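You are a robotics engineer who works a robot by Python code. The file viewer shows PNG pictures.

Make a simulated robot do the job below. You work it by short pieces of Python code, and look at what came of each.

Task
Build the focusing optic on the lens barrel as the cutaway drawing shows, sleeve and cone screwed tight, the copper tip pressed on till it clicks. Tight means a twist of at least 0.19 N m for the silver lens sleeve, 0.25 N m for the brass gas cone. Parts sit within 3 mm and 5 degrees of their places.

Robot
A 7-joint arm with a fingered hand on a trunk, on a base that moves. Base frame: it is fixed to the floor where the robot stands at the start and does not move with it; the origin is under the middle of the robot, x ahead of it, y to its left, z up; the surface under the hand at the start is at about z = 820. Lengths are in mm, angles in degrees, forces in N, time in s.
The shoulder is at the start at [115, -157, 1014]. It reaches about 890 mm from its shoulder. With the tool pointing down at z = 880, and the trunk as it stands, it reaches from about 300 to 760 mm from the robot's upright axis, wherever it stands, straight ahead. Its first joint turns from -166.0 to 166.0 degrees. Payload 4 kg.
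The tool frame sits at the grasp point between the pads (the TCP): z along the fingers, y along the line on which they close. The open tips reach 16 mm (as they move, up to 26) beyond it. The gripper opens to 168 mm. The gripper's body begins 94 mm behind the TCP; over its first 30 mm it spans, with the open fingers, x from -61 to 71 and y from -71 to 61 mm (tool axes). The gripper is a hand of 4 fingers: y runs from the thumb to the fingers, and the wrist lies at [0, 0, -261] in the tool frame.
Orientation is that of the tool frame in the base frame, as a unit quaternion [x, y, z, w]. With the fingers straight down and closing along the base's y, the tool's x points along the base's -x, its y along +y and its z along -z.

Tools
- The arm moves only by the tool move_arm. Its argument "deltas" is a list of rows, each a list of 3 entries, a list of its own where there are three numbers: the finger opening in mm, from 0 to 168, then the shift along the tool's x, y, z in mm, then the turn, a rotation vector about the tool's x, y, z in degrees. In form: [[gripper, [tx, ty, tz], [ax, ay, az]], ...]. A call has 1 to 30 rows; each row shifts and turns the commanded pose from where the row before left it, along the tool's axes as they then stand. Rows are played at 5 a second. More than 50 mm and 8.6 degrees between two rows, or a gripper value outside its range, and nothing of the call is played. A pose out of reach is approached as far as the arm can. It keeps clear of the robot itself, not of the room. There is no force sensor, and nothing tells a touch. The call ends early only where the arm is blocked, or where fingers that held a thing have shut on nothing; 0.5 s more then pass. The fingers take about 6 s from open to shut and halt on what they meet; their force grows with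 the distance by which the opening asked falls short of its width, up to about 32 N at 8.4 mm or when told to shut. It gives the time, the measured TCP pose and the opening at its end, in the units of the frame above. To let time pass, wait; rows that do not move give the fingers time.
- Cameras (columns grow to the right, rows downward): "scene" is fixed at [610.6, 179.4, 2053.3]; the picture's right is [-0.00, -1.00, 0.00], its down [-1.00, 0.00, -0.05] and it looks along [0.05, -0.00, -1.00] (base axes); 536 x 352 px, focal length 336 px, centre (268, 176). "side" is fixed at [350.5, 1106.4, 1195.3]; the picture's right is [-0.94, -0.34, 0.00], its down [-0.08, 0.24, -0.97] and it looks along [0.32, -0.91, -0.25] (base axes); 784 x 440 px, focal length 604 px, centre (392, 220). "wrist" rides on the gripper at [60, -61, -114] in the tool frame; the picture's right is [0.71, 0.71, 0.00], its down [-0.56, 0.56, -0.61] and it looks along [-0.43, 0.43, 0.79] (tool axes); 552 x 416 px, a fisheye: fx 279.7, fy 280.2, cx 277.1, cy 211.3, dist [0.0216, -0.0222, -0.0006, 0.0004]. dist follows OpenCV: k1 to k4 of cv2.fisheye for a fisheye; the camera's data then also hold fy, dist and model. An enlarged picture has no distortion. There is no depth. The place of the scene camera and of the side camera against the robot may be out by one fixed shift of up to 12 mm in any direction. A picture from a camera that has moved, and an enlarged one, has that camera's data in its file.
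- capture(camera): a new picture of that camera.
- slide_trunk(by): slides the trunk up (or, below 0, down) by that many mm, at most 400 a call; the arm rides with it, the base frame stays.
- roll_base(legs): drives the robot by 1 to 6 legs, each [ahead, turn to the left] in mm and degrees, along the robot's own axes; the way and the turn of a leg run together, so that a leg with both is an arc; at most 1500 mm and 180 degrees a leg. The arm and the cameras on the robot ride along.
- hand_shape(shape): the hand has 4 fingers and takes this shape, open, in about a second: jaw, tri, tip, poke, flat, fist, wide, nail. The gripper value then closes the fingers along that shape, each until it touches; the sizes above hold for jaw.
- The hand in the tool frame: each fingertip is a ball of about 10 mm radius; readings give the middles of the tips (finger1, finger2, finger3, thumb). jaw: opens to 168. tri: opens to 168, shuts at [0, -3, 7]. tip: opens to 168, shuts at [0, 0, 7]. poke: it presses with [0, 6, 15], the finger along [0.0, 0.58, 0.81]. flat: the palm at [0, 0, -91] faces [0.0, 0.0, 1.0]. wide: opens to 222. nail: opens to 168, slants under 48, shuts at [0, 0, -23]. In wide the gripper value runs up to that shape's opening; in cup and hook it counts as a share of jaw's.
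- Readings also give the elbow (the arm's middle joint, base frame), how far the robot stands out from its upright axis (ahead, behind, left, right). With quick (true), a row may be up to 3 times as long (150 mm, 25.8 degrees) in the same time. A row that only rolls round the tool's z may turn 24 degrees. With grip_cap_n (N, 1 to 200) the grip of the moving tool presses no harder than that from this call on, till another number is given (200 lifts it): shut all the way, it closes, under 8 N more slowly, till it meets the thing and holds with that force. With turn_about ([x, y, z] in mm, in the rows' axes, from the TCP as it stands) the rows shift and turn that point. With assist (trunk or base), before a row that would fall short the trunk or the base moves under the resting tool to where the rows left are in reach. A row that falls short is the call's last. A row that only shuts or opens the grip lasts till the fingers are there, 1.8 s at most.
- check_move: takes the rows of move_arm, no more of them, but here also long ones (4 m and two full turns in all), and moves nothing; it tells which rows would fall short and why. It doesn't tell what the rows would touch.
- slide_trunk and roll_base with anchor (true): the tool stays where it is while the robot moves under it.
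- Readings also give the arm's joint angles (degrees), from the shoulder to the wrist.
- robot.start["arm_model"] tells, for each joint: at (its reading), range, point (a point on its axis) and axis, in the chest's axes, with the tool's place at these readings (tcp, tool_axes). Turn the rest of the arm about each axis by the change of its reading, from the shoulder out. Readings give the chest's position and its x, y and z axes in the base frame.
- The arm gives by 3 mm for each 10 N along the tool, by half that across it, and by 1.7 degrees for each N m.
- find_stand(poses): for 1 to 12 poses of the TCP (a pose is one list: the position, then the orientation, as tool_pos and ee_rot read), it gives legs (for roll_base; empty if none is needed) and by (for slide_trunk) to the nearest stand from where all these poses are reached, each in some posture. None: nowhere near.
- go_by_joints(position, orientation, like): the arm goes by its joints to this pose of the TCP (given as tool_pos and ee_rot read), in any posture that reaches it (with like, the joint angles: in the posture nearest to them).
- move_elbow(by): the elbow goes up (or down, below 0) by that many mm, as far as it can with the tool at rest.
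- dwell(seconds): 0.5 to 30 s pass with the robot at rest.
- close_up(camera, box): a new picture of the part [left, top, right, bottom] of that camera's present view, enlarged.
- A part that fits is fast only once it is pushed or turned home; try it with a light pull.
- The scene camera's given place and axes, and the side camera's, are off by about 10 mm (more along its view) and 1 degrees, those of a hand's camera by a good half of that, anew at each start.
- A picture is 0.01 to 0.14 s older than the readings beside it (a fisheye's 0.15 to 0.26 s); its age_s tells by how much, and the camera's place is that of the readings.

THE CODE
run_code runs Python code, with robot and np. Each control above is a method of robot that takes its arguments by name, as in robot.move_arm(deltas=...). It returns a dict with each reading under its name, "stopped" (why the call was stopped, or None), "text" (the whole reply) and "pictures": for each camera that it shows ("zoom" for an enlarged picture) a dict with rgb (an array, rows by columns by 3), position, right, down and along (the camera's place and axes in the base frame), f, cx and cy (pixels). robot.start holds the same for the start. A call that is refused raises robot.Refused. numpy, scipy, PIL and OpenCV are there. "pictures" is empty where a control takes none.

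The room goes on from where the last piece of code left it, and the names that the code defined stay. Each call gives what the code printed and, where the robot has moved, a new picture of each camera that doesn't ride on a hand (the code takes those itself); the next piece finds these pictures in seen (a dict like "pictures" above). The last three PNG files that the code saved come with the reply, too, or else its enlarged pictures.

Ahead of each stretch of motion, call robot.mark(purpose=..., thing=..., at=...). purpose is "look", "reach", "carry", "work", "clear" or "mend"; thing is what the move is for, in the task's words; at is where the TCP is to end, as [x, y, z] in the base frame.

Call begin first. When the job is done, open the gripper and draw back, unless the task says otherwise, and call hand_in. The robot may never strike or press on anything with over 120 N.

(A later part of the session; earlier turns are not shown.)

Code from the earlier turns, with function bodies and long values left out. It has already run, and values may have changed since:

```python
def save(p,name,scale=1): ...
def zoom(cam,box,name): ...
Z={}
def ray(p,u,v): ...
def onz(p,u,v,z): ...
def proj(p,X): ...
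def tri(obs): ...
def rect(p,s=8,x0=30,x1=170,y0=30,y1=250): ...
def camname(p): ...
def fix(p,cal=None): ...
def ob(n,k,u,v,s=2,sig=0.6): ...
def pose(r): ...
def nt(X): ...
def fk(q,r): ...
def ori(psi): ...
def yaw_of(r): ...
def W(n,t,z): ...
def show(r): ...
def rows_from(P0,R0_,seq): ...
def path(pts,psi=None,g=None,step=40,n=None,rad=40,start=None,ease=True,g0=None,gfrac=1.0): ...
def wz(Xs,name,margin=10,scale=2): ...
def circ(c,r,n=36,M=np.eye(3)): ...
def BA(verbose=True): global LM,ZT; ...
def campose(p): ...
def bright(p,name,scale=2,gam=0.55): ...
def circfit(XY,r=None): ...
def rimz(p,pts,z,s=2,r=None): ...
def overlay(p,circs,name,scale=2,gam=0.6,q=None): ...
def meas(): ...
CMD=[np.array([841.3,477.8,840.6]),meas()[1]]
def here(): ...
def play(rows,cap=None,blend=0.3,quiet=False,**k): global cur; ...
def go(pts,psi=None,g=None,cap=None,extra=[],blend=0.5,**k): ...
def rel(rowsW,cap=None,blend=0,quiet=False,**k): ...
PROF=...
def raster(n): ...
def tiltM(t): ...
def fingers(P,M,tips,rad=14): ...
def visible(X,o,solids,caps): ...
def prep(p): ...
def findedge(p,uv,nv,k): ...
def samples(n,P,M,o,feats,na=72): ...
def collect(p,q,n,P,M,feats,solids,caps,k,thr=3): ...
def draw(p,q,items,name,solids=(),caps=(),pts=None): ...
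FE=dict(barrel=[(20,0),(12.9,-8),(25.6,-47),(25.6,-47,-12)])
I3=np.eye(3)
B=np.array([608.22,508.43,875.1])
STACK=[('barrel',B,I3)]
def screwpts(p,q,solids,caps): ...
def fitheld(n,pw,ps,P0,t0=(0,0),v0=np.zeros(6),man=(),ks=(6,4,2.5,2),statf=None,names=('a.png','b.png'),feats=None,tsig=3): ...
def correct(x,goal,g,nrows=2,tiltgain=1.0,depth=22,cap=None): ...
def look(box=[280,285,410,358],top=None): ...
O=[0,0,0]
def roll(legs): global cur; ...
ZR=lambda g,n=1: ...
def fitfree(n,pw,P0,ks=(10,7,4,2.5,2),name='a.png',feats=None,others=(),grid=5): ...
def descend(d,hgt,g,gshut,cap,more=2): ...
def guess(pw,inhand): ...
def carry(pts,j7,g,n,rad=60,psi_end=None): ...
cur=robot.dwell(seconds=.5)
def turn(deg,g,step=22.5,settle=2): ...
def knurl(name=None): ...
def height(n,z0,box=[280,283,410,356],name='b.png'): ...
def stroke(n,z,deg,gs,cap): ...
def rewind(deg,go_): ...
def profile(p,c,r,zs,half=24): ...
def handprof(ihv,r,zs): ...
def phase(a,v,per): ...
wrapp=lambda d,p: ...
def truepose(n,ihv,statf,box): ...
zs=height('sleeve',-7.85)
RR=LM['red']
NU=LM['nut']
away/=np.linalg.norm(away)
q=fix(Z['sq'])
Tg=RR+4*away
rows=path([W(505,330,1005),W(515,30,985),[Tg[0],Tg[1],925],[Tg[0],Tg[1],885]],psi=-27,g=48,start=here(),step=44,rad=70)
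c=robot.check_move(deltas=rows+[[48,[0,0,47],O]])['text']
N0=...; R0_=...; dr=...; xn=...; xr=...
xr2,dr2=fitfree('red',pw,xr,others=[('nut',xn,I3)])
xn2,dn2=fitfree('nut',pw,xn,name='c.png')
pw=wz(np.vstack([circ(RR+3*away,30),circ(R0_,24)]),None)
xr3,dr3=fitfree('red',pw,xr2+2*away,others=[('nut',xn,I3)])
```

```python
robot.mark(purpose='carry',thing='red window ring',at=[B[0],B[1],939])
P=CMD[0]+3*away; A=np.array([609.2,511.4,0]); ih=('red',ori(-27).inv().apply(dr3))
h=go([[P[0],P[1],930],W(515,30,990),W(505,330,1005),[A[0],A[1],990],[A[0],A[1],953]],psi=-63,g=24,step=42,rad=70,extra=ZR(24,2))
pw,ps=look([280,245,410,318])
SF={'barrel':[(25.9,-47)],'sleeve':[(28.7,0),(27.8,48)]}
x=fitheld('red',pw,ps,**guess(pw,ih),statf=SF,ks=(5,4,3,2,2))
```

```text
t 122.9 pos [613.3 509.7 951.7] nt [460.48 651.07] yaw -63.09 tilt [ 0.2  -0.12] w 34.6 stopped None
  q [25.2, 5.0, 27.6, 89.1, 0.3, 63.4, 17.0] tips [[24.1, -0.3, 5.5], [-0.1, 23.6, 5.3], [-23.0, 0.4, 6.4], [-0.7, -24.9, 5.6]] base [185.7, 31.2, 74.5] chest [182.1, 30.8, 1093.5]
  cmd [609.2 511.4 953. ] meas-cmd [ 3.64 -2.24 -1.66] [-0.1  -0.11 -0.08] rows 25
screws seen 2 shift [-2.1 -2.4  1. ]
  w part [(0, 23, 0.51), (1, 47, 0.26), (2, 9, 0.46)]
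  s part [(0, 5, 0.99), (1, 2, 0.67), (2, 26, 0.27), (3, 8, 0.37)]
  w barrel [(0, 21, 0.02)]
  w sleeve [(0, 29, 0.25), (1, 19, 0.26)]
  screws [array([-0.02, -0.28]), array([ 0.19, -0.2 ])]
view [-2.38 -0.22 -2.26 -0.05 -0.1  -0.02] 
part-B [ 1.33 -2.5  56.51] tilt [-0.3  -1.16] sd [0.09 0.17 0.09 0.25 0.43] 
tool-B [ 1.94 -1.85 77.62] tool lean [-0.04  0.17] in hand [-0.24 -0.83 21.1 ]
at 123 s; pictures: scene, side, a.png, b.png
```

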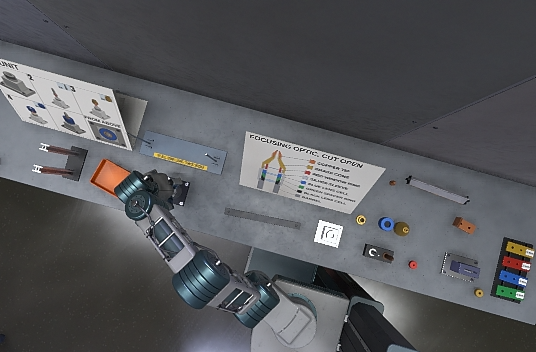

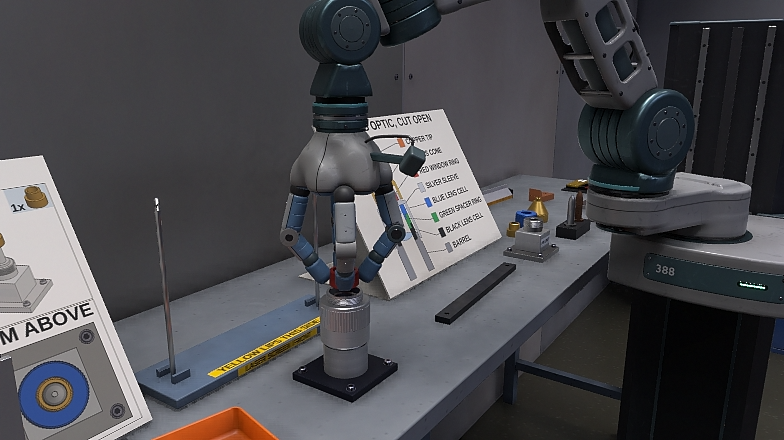

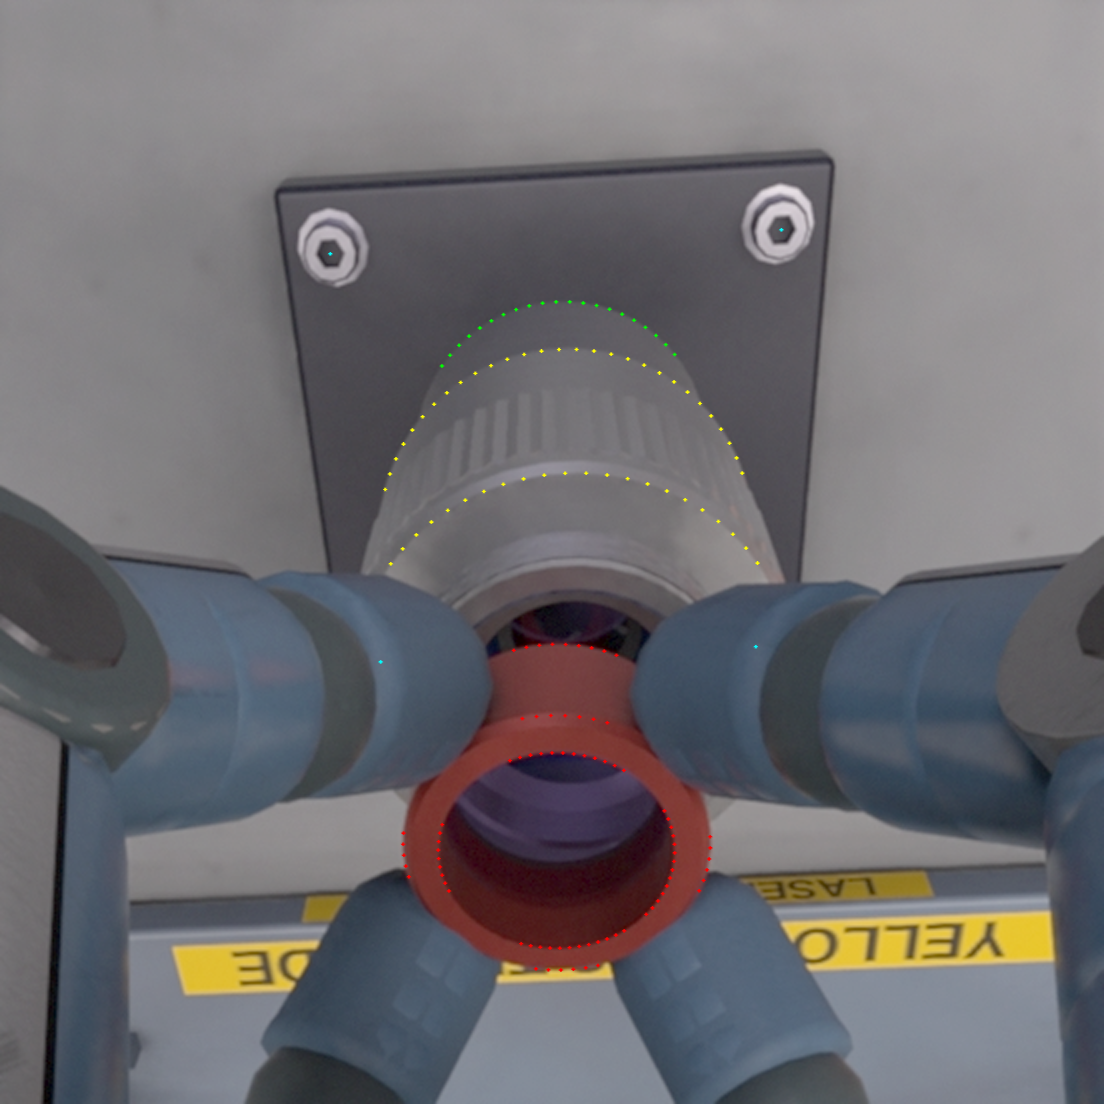

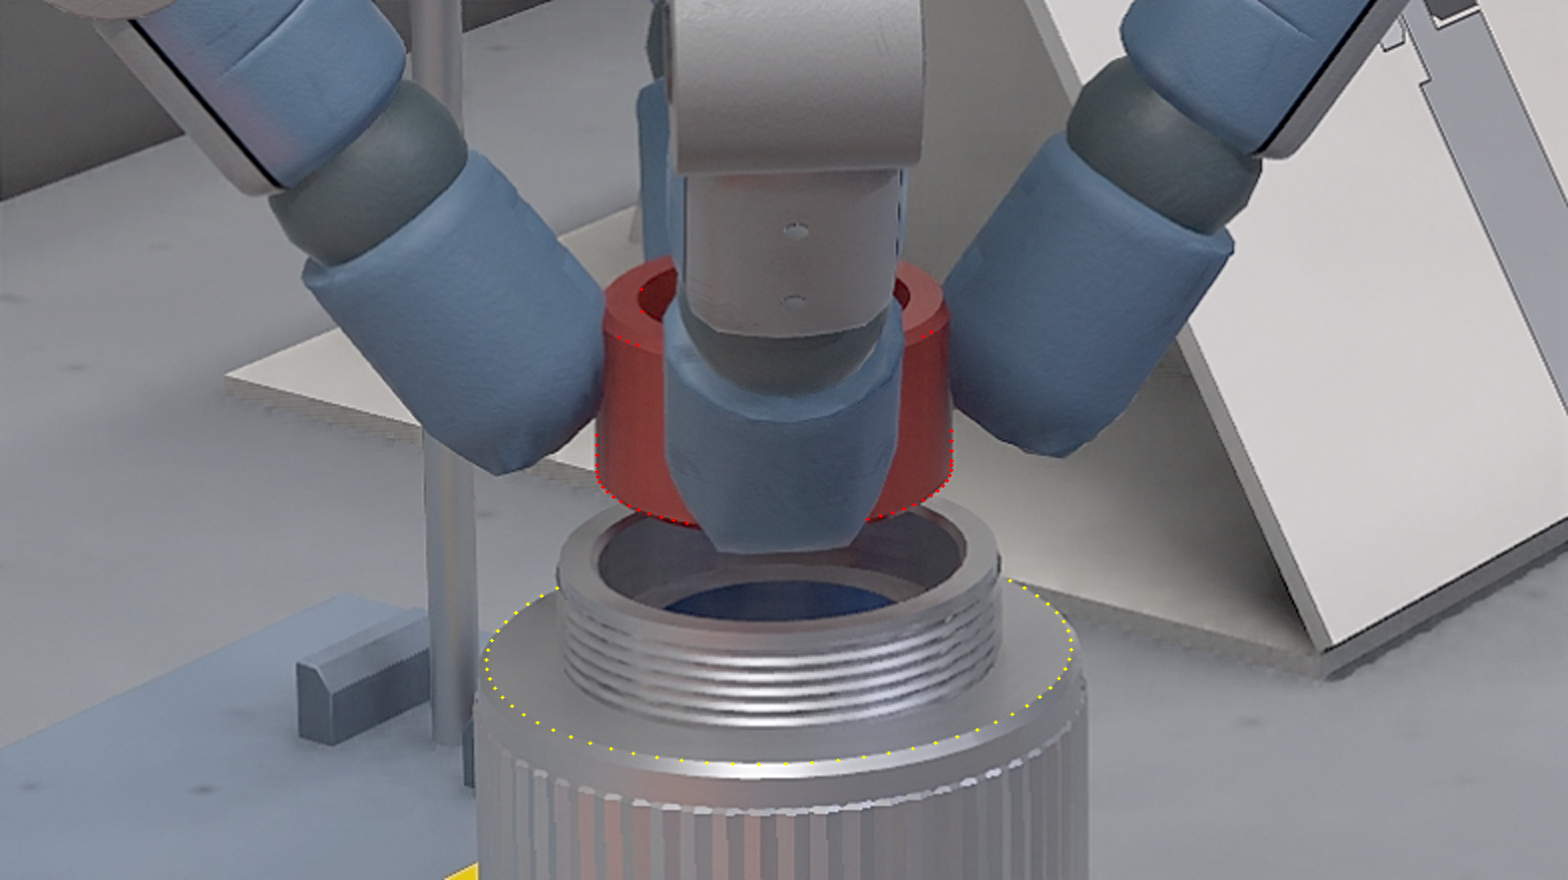

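```python
h=rel([[24,[-.9,1.7,-1.8]],[24,[-.45,.85,-2.4]],[24,O],[24,O]])
pw,ps=look([280,245,410,318]); ih=('red',np.array([-.4,-.7,21.2]))
x=fitheld('red',pw,ps,**guess(pw,ih),statf=SF,ks=(5,4,3,2,2),tsig=.7)
```

```text
t 124.2 pos [611.1 512.3 948.1] nt [457.68 653.01] yaw -63.09 tilt [ 0.2  -0.12] w 34.7 stopped None
  q [25.0, 5.0, 28.3, 88.9, 0.3, 62.9, 17.3] tips [[24.1, -0.3, 5.5], [-0.1, 23.6, 5.3], [-23.0, 0.4, 5.4], [-0.7, -24.9, 5.6]] base [185.7, 31.2, 74.5] chest [182.1, 30.8, 1093.5]
  cmd [609.67 512.83 947.97] meas-cmd [ 1.58 -0.08  0.01] [-0.01 -0.07  0.  ] rows 4
screws seen 2 shift [-2.1 -3.6  1. ]
  w part [(0, 24, 0.47), (1, 45, 0.28), (2, 9, 0.52)]
  s part [(0, 5, 0.23), (1, 2, 1.0), (2, 26, 0.26), (3, 8, 0.5)]
  w barrel [(0, 21, 0.22)]
  w sleeve [(0, 28, 0.29), (1, 18, 0.23)]
  screws [array([ 0.02, -0.24]), array([ 0.06, -0.24])]
view [-3.23 -0.49 -1.05 -0.05 -0.17 -0.04] 
part-B [ 0.58  0.78 52.12] tilt [-0.08 -0.86] sd [0.09 0.16 0.1  0.23 0.35] 
tool-B [ 1.16  1.57 73.32] tool lean [-0.06  0.16] in hand [-0.38 -0.87 21.21]
at 124 s; pictures: scene, side, a.png, b.png
```

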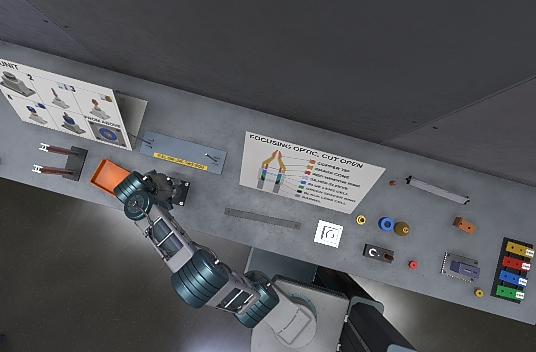

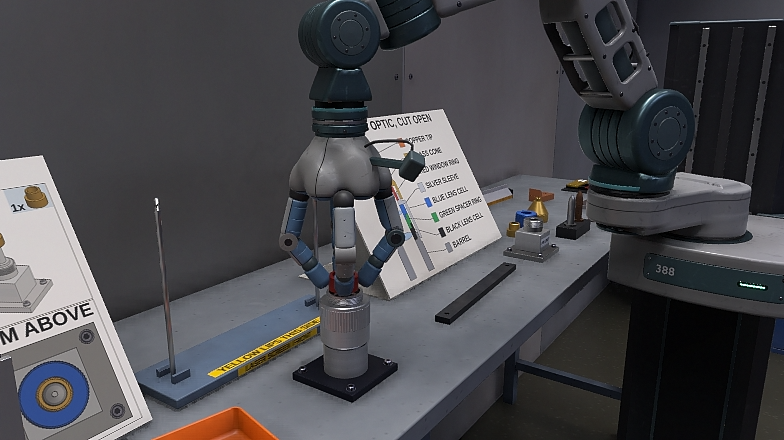

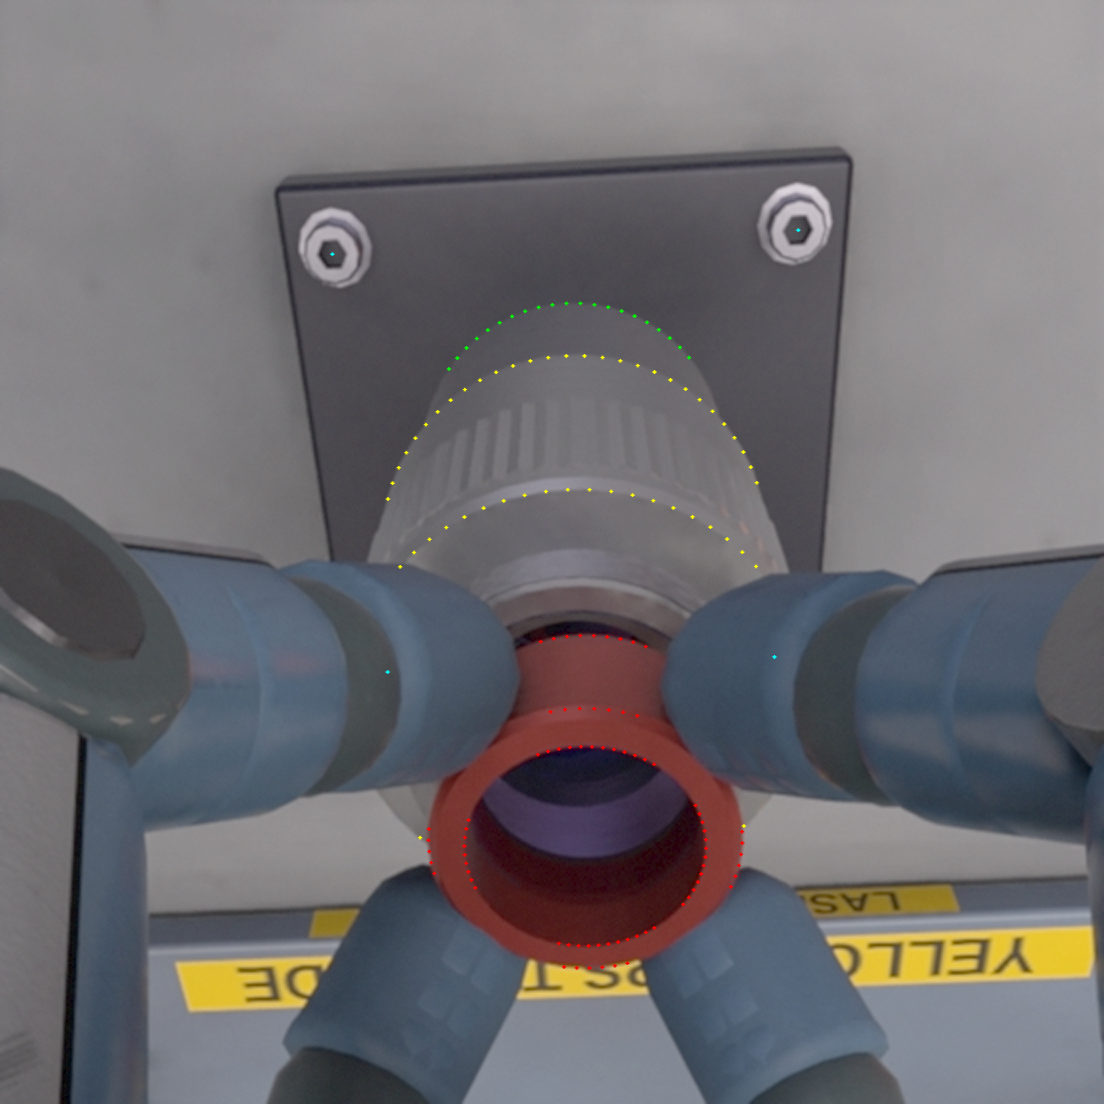

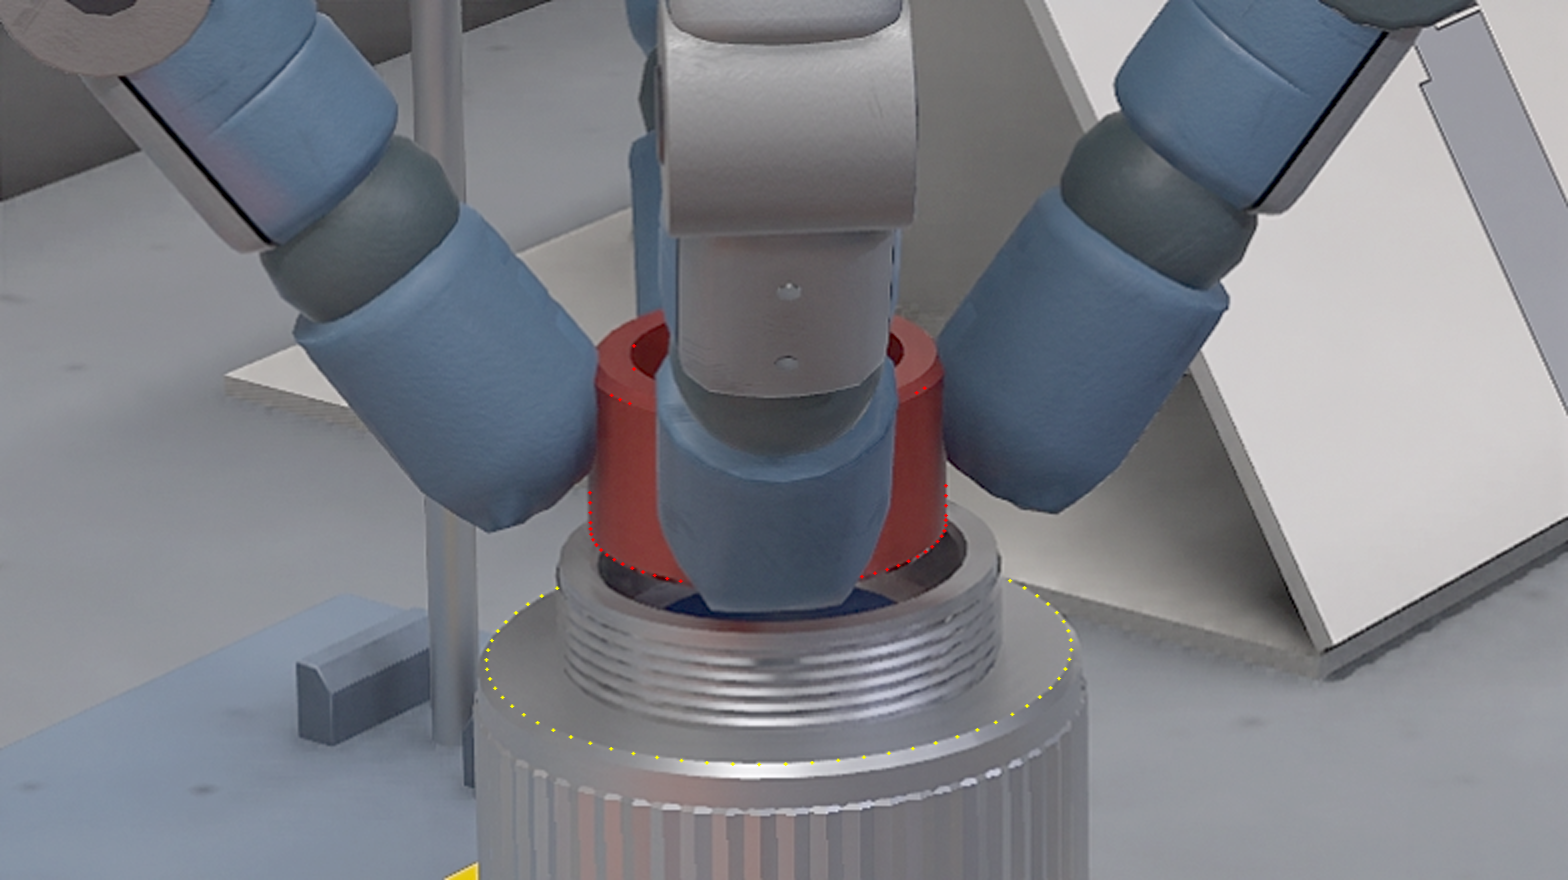

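```python
h=rel([[24,[-.6,-.7,-.7]],[24,[0,0,-1.6]],[24,[0,0,-2.6]],[24,[0,0,-2.8]],[24,[0,0,-2.4]],[24,O],[24,O]])
pw,ps=look([280,245,410,318])
x=fitheld('red',pw,ps,**guess(pw,ih),statf=SF,ks=(5,4,3,2,2),tsig=.7)
```

```text
t 126.1 pos [610.4 512.1 940. ] nt [457.06 652.63] yaw -63.09 tilt [ 0.26 -0.02] w 35.0 stopped None
  q [24.8, 5.0, 28.6, 90.2, 0.4, 61.2, 17.3] tips [[24.1, -0.3, 5.5], [-0.1, 23.6, 5.3], [-23.0, 0.4, 5.4], [-0.7, -24.9, 5.6]] base [185.7, 31.2, 74.5] chest [182.1, 30.6, 1093.5]
  cmd [609.07 512.13 937.87] meas-cmd [ 0.85 -0.57  2.5 ] [-0.01 -0.14 -0.02] rows 7
screws seen 2 shift [-1.2 -1.5  0. ]
  w part [(0, 24, 0.6), (1, 47, 0.31)]
  s part [(0, 4, 0.13), (1, 4, 0.98), (3, 1, 0.31)]
  w barrel [(0, 21, 0.02)]
  w sleeve [(0, 28, 0.25), (1, 18, 0.24)]
  screws [array([ 0.06, -0.23]), array([ 0.01, -0.27])]
view [-1.91 -0.97 -0.14 -0.05 -0.03  0.08] 
part-B [-0.66 -0.03 44.4 ] tilt [-0.25 -0.01] sd [0.17 0.19 0.18 0.34 0.46] 
tool-B [-0.08  0.94 65.24] tool lean [-0.21  0.1 ] in hand [-0.54 -1.01 20.83]
at 126 s; pictures: scene, side, a.png, b.png
```

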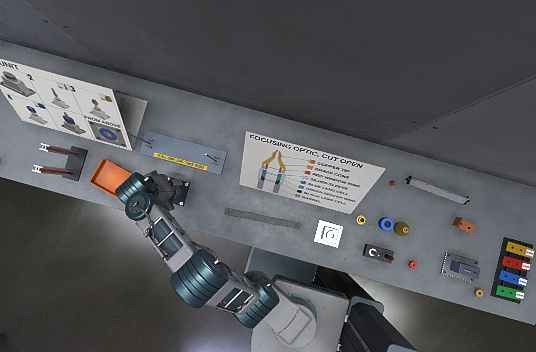

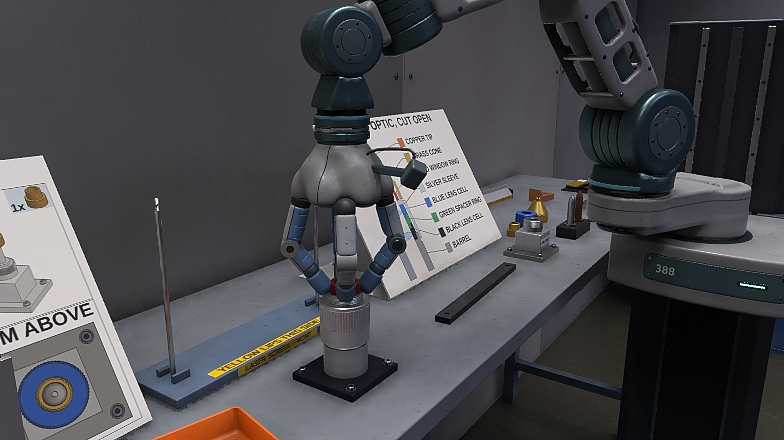

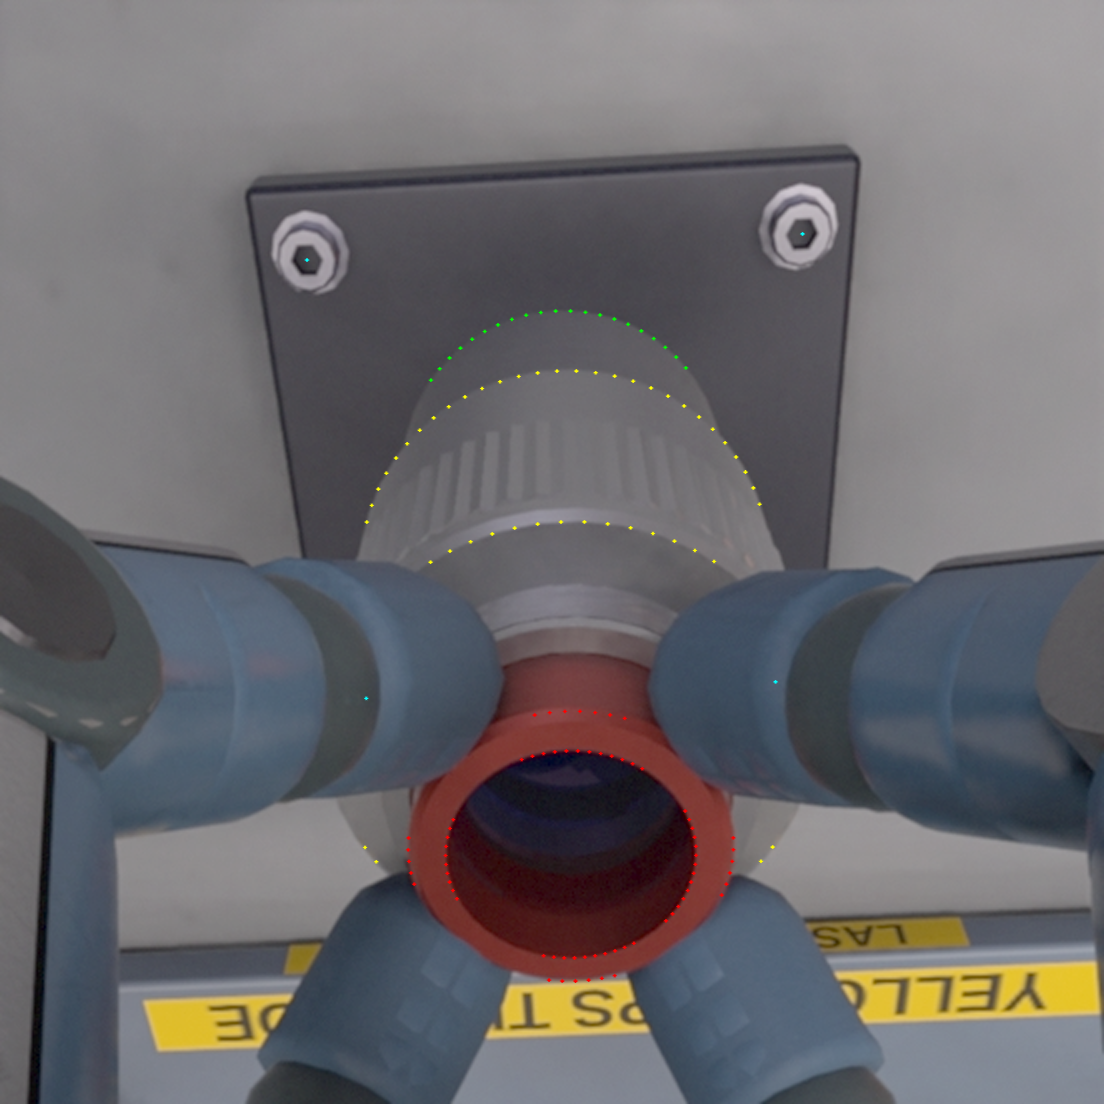

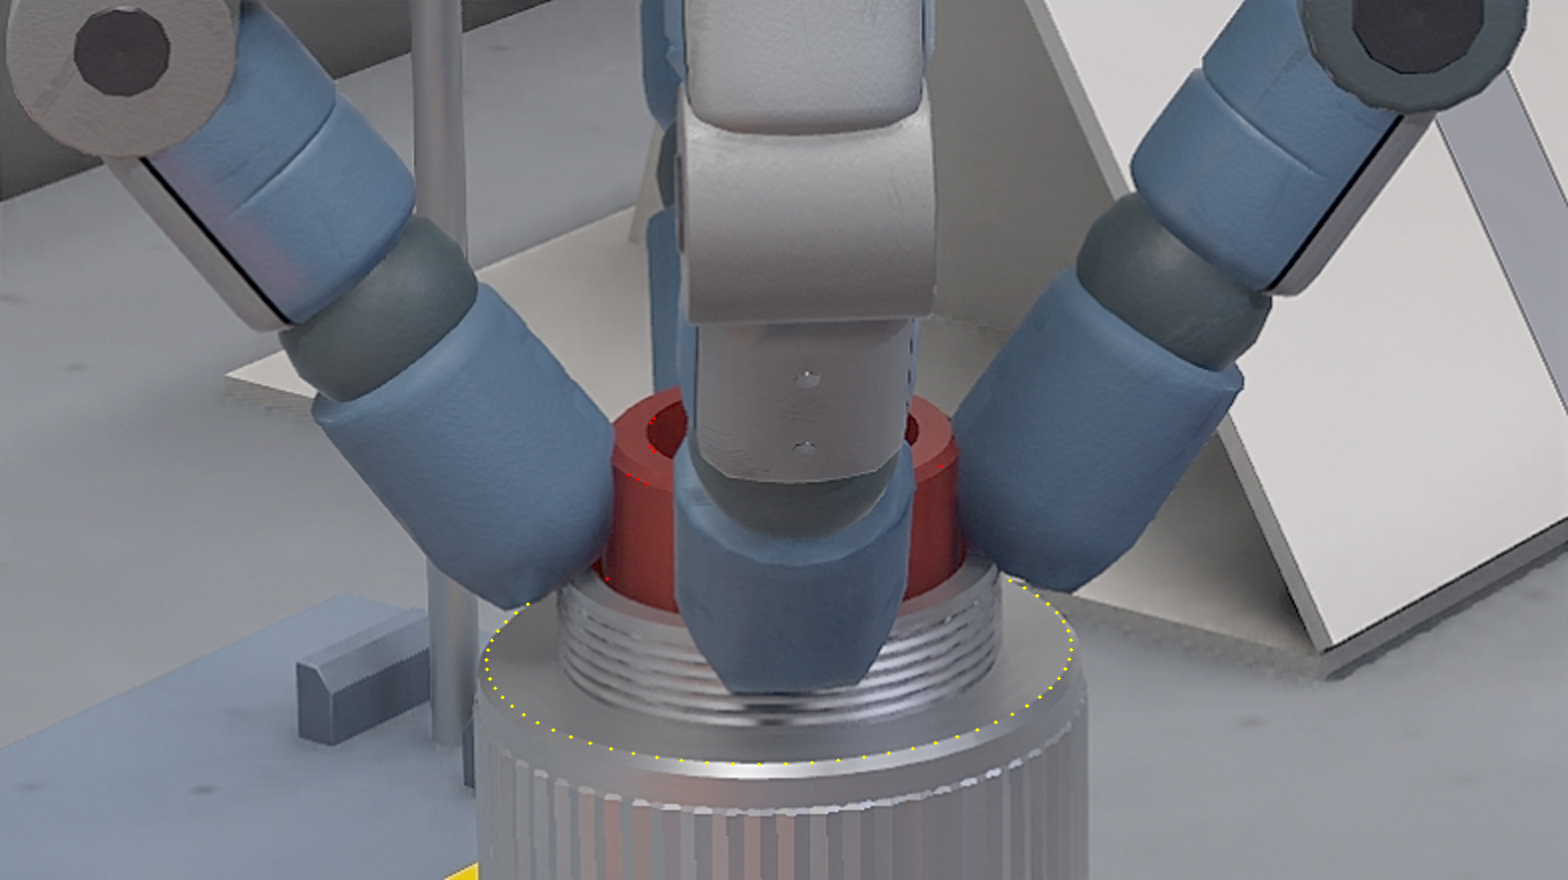

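```python
robot.mark(purpose='clear',thing='red window ring',at=[609,512,975])
h=rel([[46,[0,0,1.6]],[50,O],[56,[0,0,6]],[62,[0,0,14]],[66,[0,0,14]]],blend=.4)
zr=height('red',42.3,box=[280,255,410,328])
```

```text
t 128.0 pos [611.8 512.2 974.3] nt [458.39 653.09] yaw -63.03 tilt [-0.02 -0.26] w 66.1 stopped None
  q [24.9, 5.0, 26.2, 86.5, 0.3, 67.3, 17.2] tips [[41.5, 0.0, 6.2], [-0.1, 41.9, 6.9], [-41.8, -0.4, 5.9], [-0.3, -41.7, 6.8]] base [185.7, 31.2, 74.5] chest [182.2, 30.8, 1093.5]
  cmd [609.07 512.13 973.47] meas-cmd [ 2.18 -0.38  0.77] [-0.15  0.06  0.03] rows 5
red side offset -0.36 height 42.00 131 0.54
at 128 s; pictures: scene, side, b.png
```

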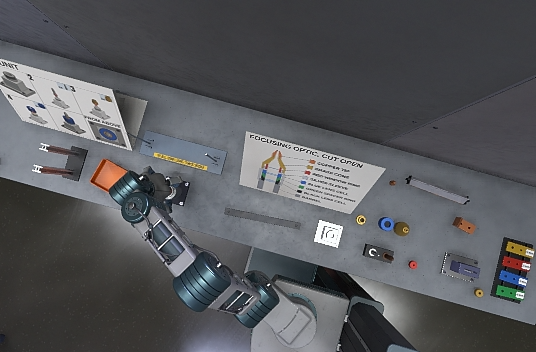

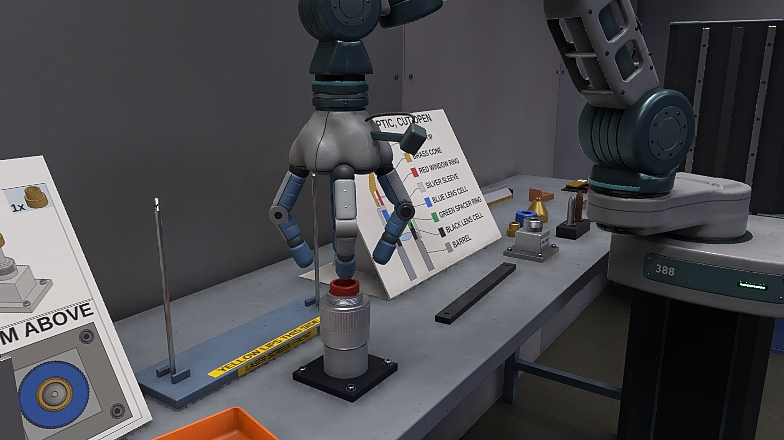

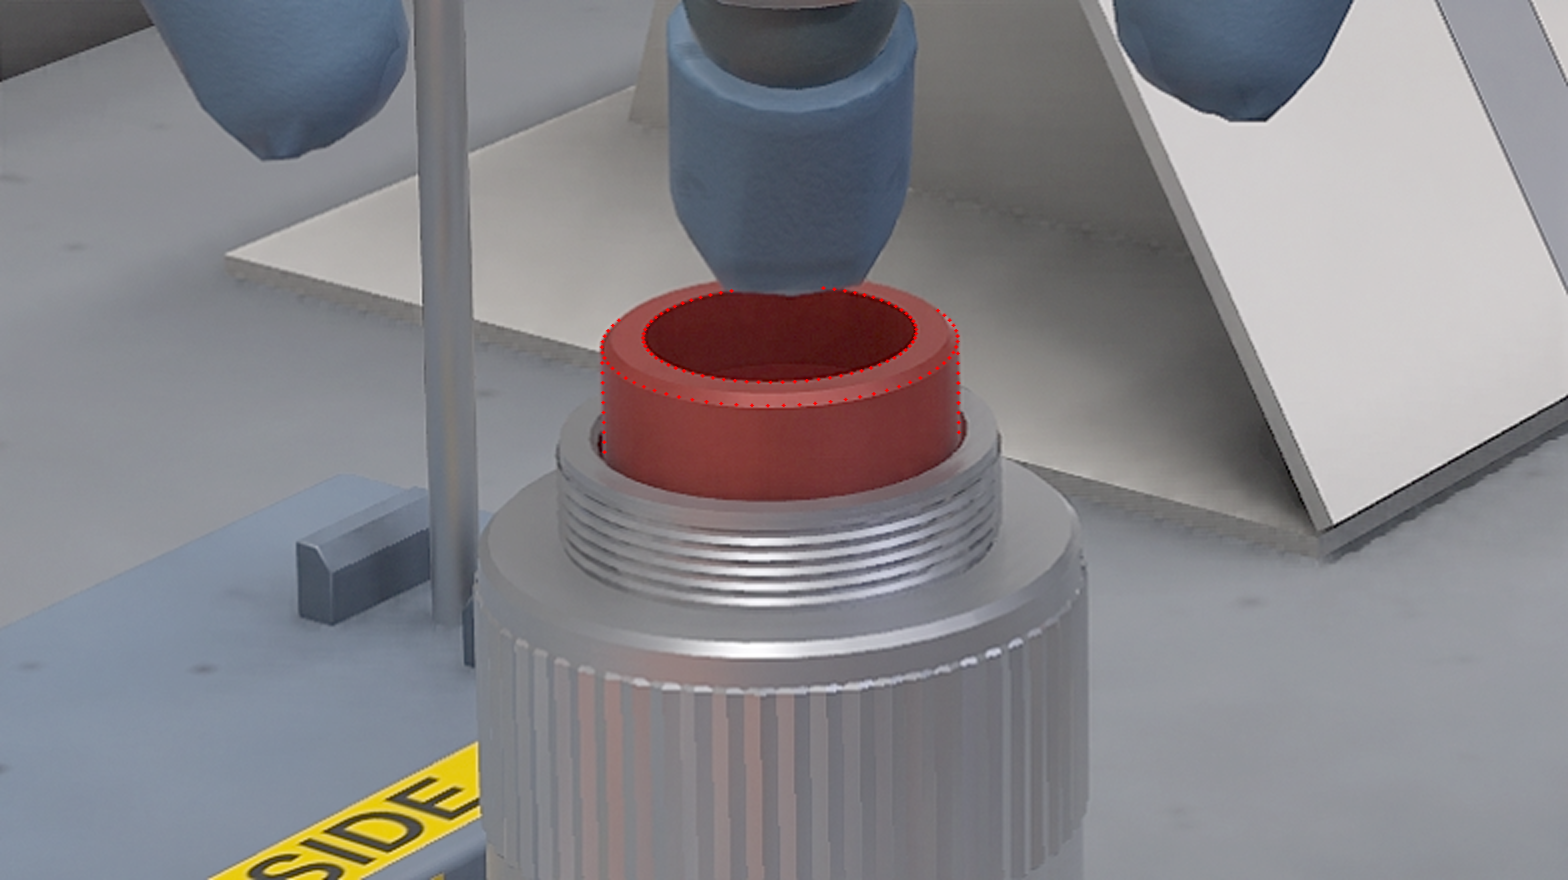

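```python
STACK.append(('red',B+[-.3,-.1,zr],I3)); print(LM['pin2'])
C=LM['cone']+[1.3,0,0]; C0=np.r_[C[:2],ZT]
robot.mark(purpose='reach',thing='brass gas cone',at=[C[0],C[1],839])
rows=path([W(505,330,1005),W(515,-20,985),[C[0],C[1],930],[C[0],C[1],898]],psi=-62,g=67,start=here(),step=44,rad=70)
c=robot.check_move(deltas=rows+[[67,[0,0,30],O]]*2)['text']; print(c)
if c.startswith('every'):
    h=play(rows+ZR(67,2),blend=.5)
    FE['cone']=[(9.5,48),(3.4,56),(25.4,21),(25.4,0),(6,48,55)]
    pw=wz(np.vstack([circ(C,20),circ(C0,32)]),None)
    xc,dc=fitfree('cone',pw,C0)
```

```text
[ 385.39 -252.67  906.23]
every row is in reach
fingertips at the last pose, as now bent (base frame): [[459.0, -275.0, 832.0], [516.0, -293.0, 831.0], [498.0, -349.0, 832.0], [441.0, -332.0, 831.0]]
t 132.8 pos [ 480.  -312.9  898.1] nt [ 544.63 -178.01] yaw -62.10 tilt [-0.06 -0.1 ] w 68.0 stopped None
  q [118.0, 17.1, 15.0, 120.7, 0.0, 44.3, -88.5] tips [[42.9, -0.1, 6.3], [-0.1, 43.1, 7.1], [-43.1, 0.3, 6.8], [0.0, -43.2, 6.4]] base [185.7, 31.2, 74.5] chest [182.1, 30.6, 1093.6]
  cmd [ 481.06 -313.31  898.  ] meas-cmd [-1.41 -0.01 -0.12] [-0.07  0.05 -0.19] rows 24
part [ 480.63 -314.32  817.98] d [-0.43 -1.01 -0.21] n 229 med 0.25 part-tool [  1.32  -0.57 -79.67]
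at 133 s; pictures: scene, side, a.png
```

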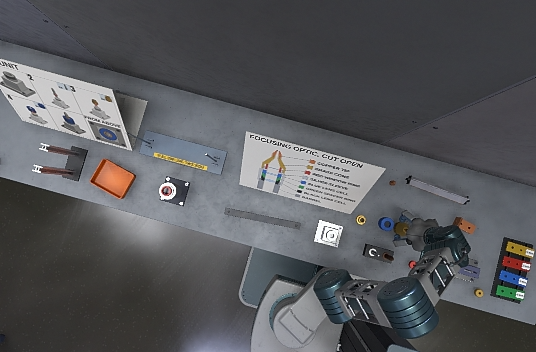

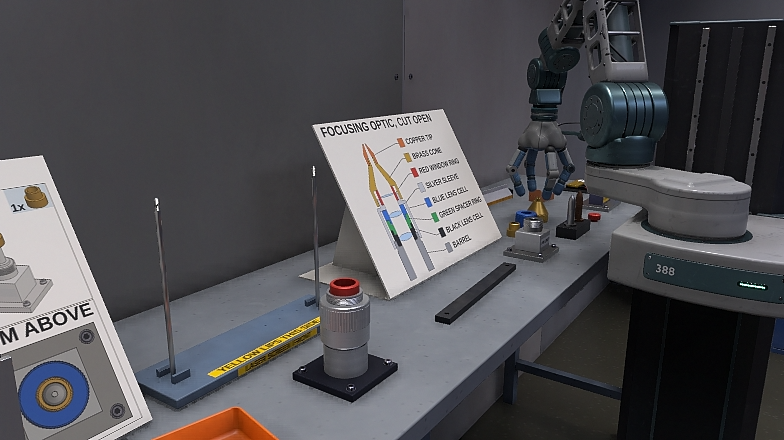

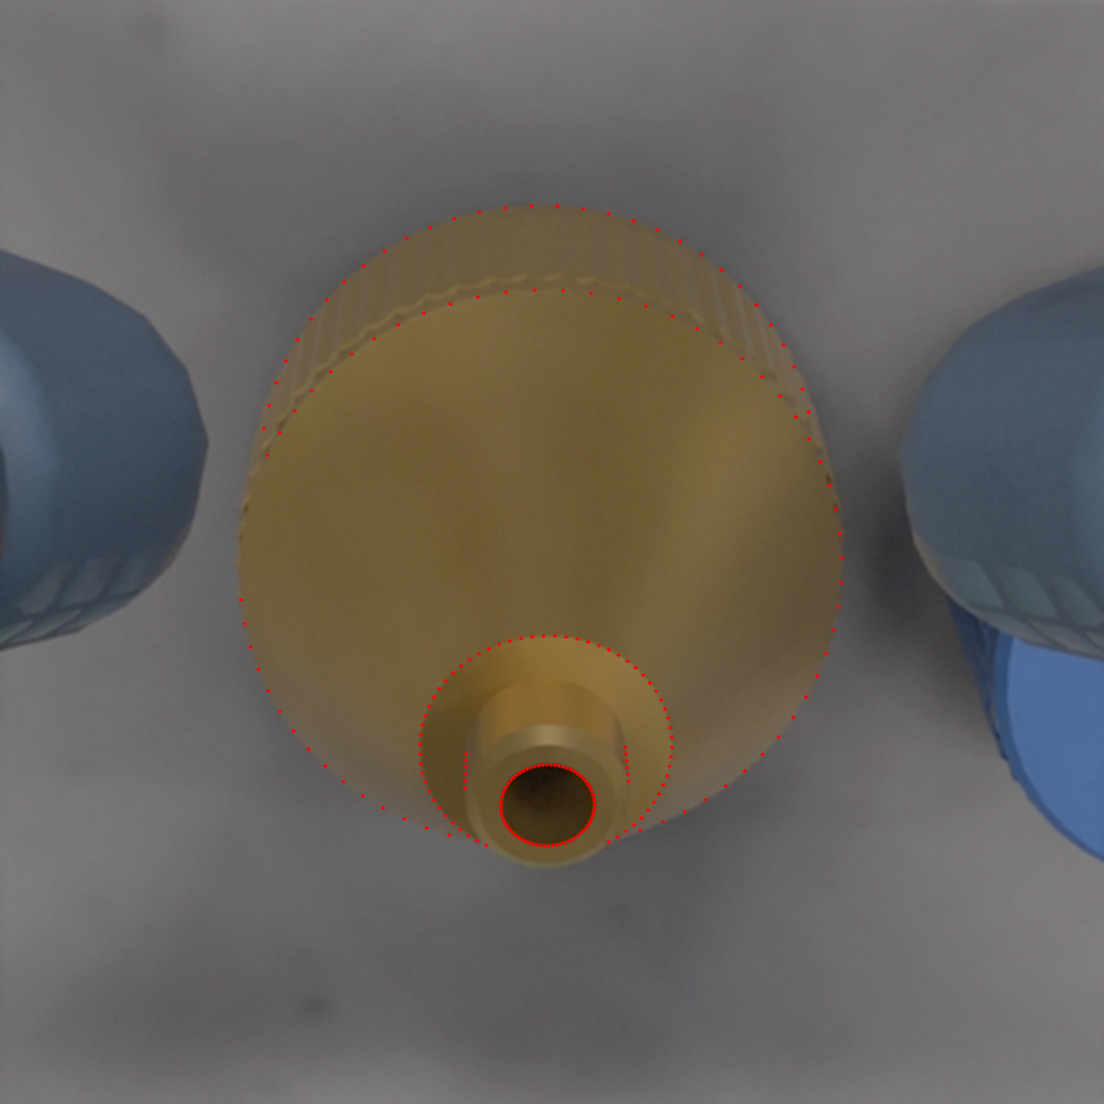

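```python
FC=np.array([-.8,-.25,0])
h=descend(dc,20.3,67,42,14)
pw=wz(np.vstack([circ(C,20),circ(C0,32)]),None)
xc2,dc2=fitfree('cone',pw,xc,name='c.png'); ih=('cone',ori(-62).inv().apply(dc2)); print(ih)
P=CMD[0]; A=np.array([609.4,511.4,0])
rows=carry([[P[0],P[1],935],W(505,-40,1005),W(495,300,1010),[A[0],A[1],1003],[A[0],A[1],963]],-166,42,28,psi_end=117)
c=robot.check_move(deltas=rows)['text']; print(c)
if c.startswith('every') and 47<cur['gripper_width']<58 and np.abs(ih[1][:2]).max()<3:
    robot.mark(purpose='carry',thing='brass gas cone',at=[B[0],B[1],941])
    h=play(rows+ZR(42,2),blend=.5)
    pw,ps=look([265,218,425,308],top=30)
    x=fitheld('cone',pw,ps,**guess(pw,ih),statf=SF,ks=(5,4,3,2,2))
```

```text
t 135.1 pos [ 481.2 -312.7  837.9] nt [ 545.74 -177.5 ] yaw -62.26 tilt [ 0.04 -0.16] w 50.9 stopped None
  q [117.6, 17.5, 24.3, 122.4, 0.0, 33.2, -88.4] tips [[31.2, 0.2, 5.2], [-0.3, 32.1, 6.6], [-33.2, 0.2, 6.0], [0.9, -31.5, 5.3]] base [185.7, 31.2, 74.5] chest [182.2, 30.5, 1093.5]
  cmd [ 481.53 -313.07  838.56] meas-cmd [-1.03  1.12 -1.25] [-0.09 -0.04 -0.15] rows 8
part [ 480.12 -312.82  816.47] d [-0.51  1.5  -1.51] n 181 med 0.25 part-tool [  0.33  -1.62 -20.26]
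('cone', array([-1.59, -0.47, 20.26]))
yaws [-62. -62. -55. -47. -40. -32. -25. -17. -10.  -2.   5.  13.  20.  27.  35.  42.  50.  57.  65.  72.  80.  87.  95. 102. 110. 117. 117. 117.] longest row 36.93605584174237
every row is in reach
fingertips at the last pose, as now bent (base frame): [[623.0, 484.0, 959.0], [581.0, 498.0, 958.0], [594.0, 542.0, 958.0], [638.0, 527.0, 959.0]]
t 141.6 pos [609.4 511.8 962.8] nt [456.17 652.09] yaw 116.56 tilt [-0.23  0.28] w 50.9 stopped None
  q [46.3, -24.3, 28.9, 84.8, -0.5, 66.1, -153.8] tips [[31.2, 0.2, 5.2], [-0.3, 32.1, 6.6], [-33.2, 0.2, 6.0], [0.9, -31.5, 5.3]] base [185.7, 31.2, 74.5] chest [182.3, 31.0, 1093.9]
  cmd [609.4 511.4 963. ] meas-cmd [-0.67  0.64 -0.16] [ 0.22  0.15 -0.4 ] rows 30
screws seen 2 shift [-0.  -3.9  0. ]
  w part [(0, 53, 0.24), (1, 72, 0.51), (2, 33, 0.25), (3, 11, 0.27), (4, 12, 0.25)]
  s part [(2, 15, 0.52), (3, 31, 0.24)]
  w barrel [(0, 19, 0.22)]
  w sleeve [(0, 27, 0.27), (1, 19, 0.25)]
  screws [array([ 0.02, -0.24]), array([0.01, 0.07])]
view [ 4.73 -0.66 -1.32 -0.02 -0.22 -0.04] 
part-B [-0.54  1.13 68.14] tilt [-0.11 -0.39] sd [0.09 0.14 0.08 0.14 0.14] 
tool-B [-0.26 -0.5  88.42] tool lean [ 0.04 -0.36] in hand [-1.47 -0.43 20.28]
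at 142 s; pictures: scene, side, c.png, a.png, b.png
```

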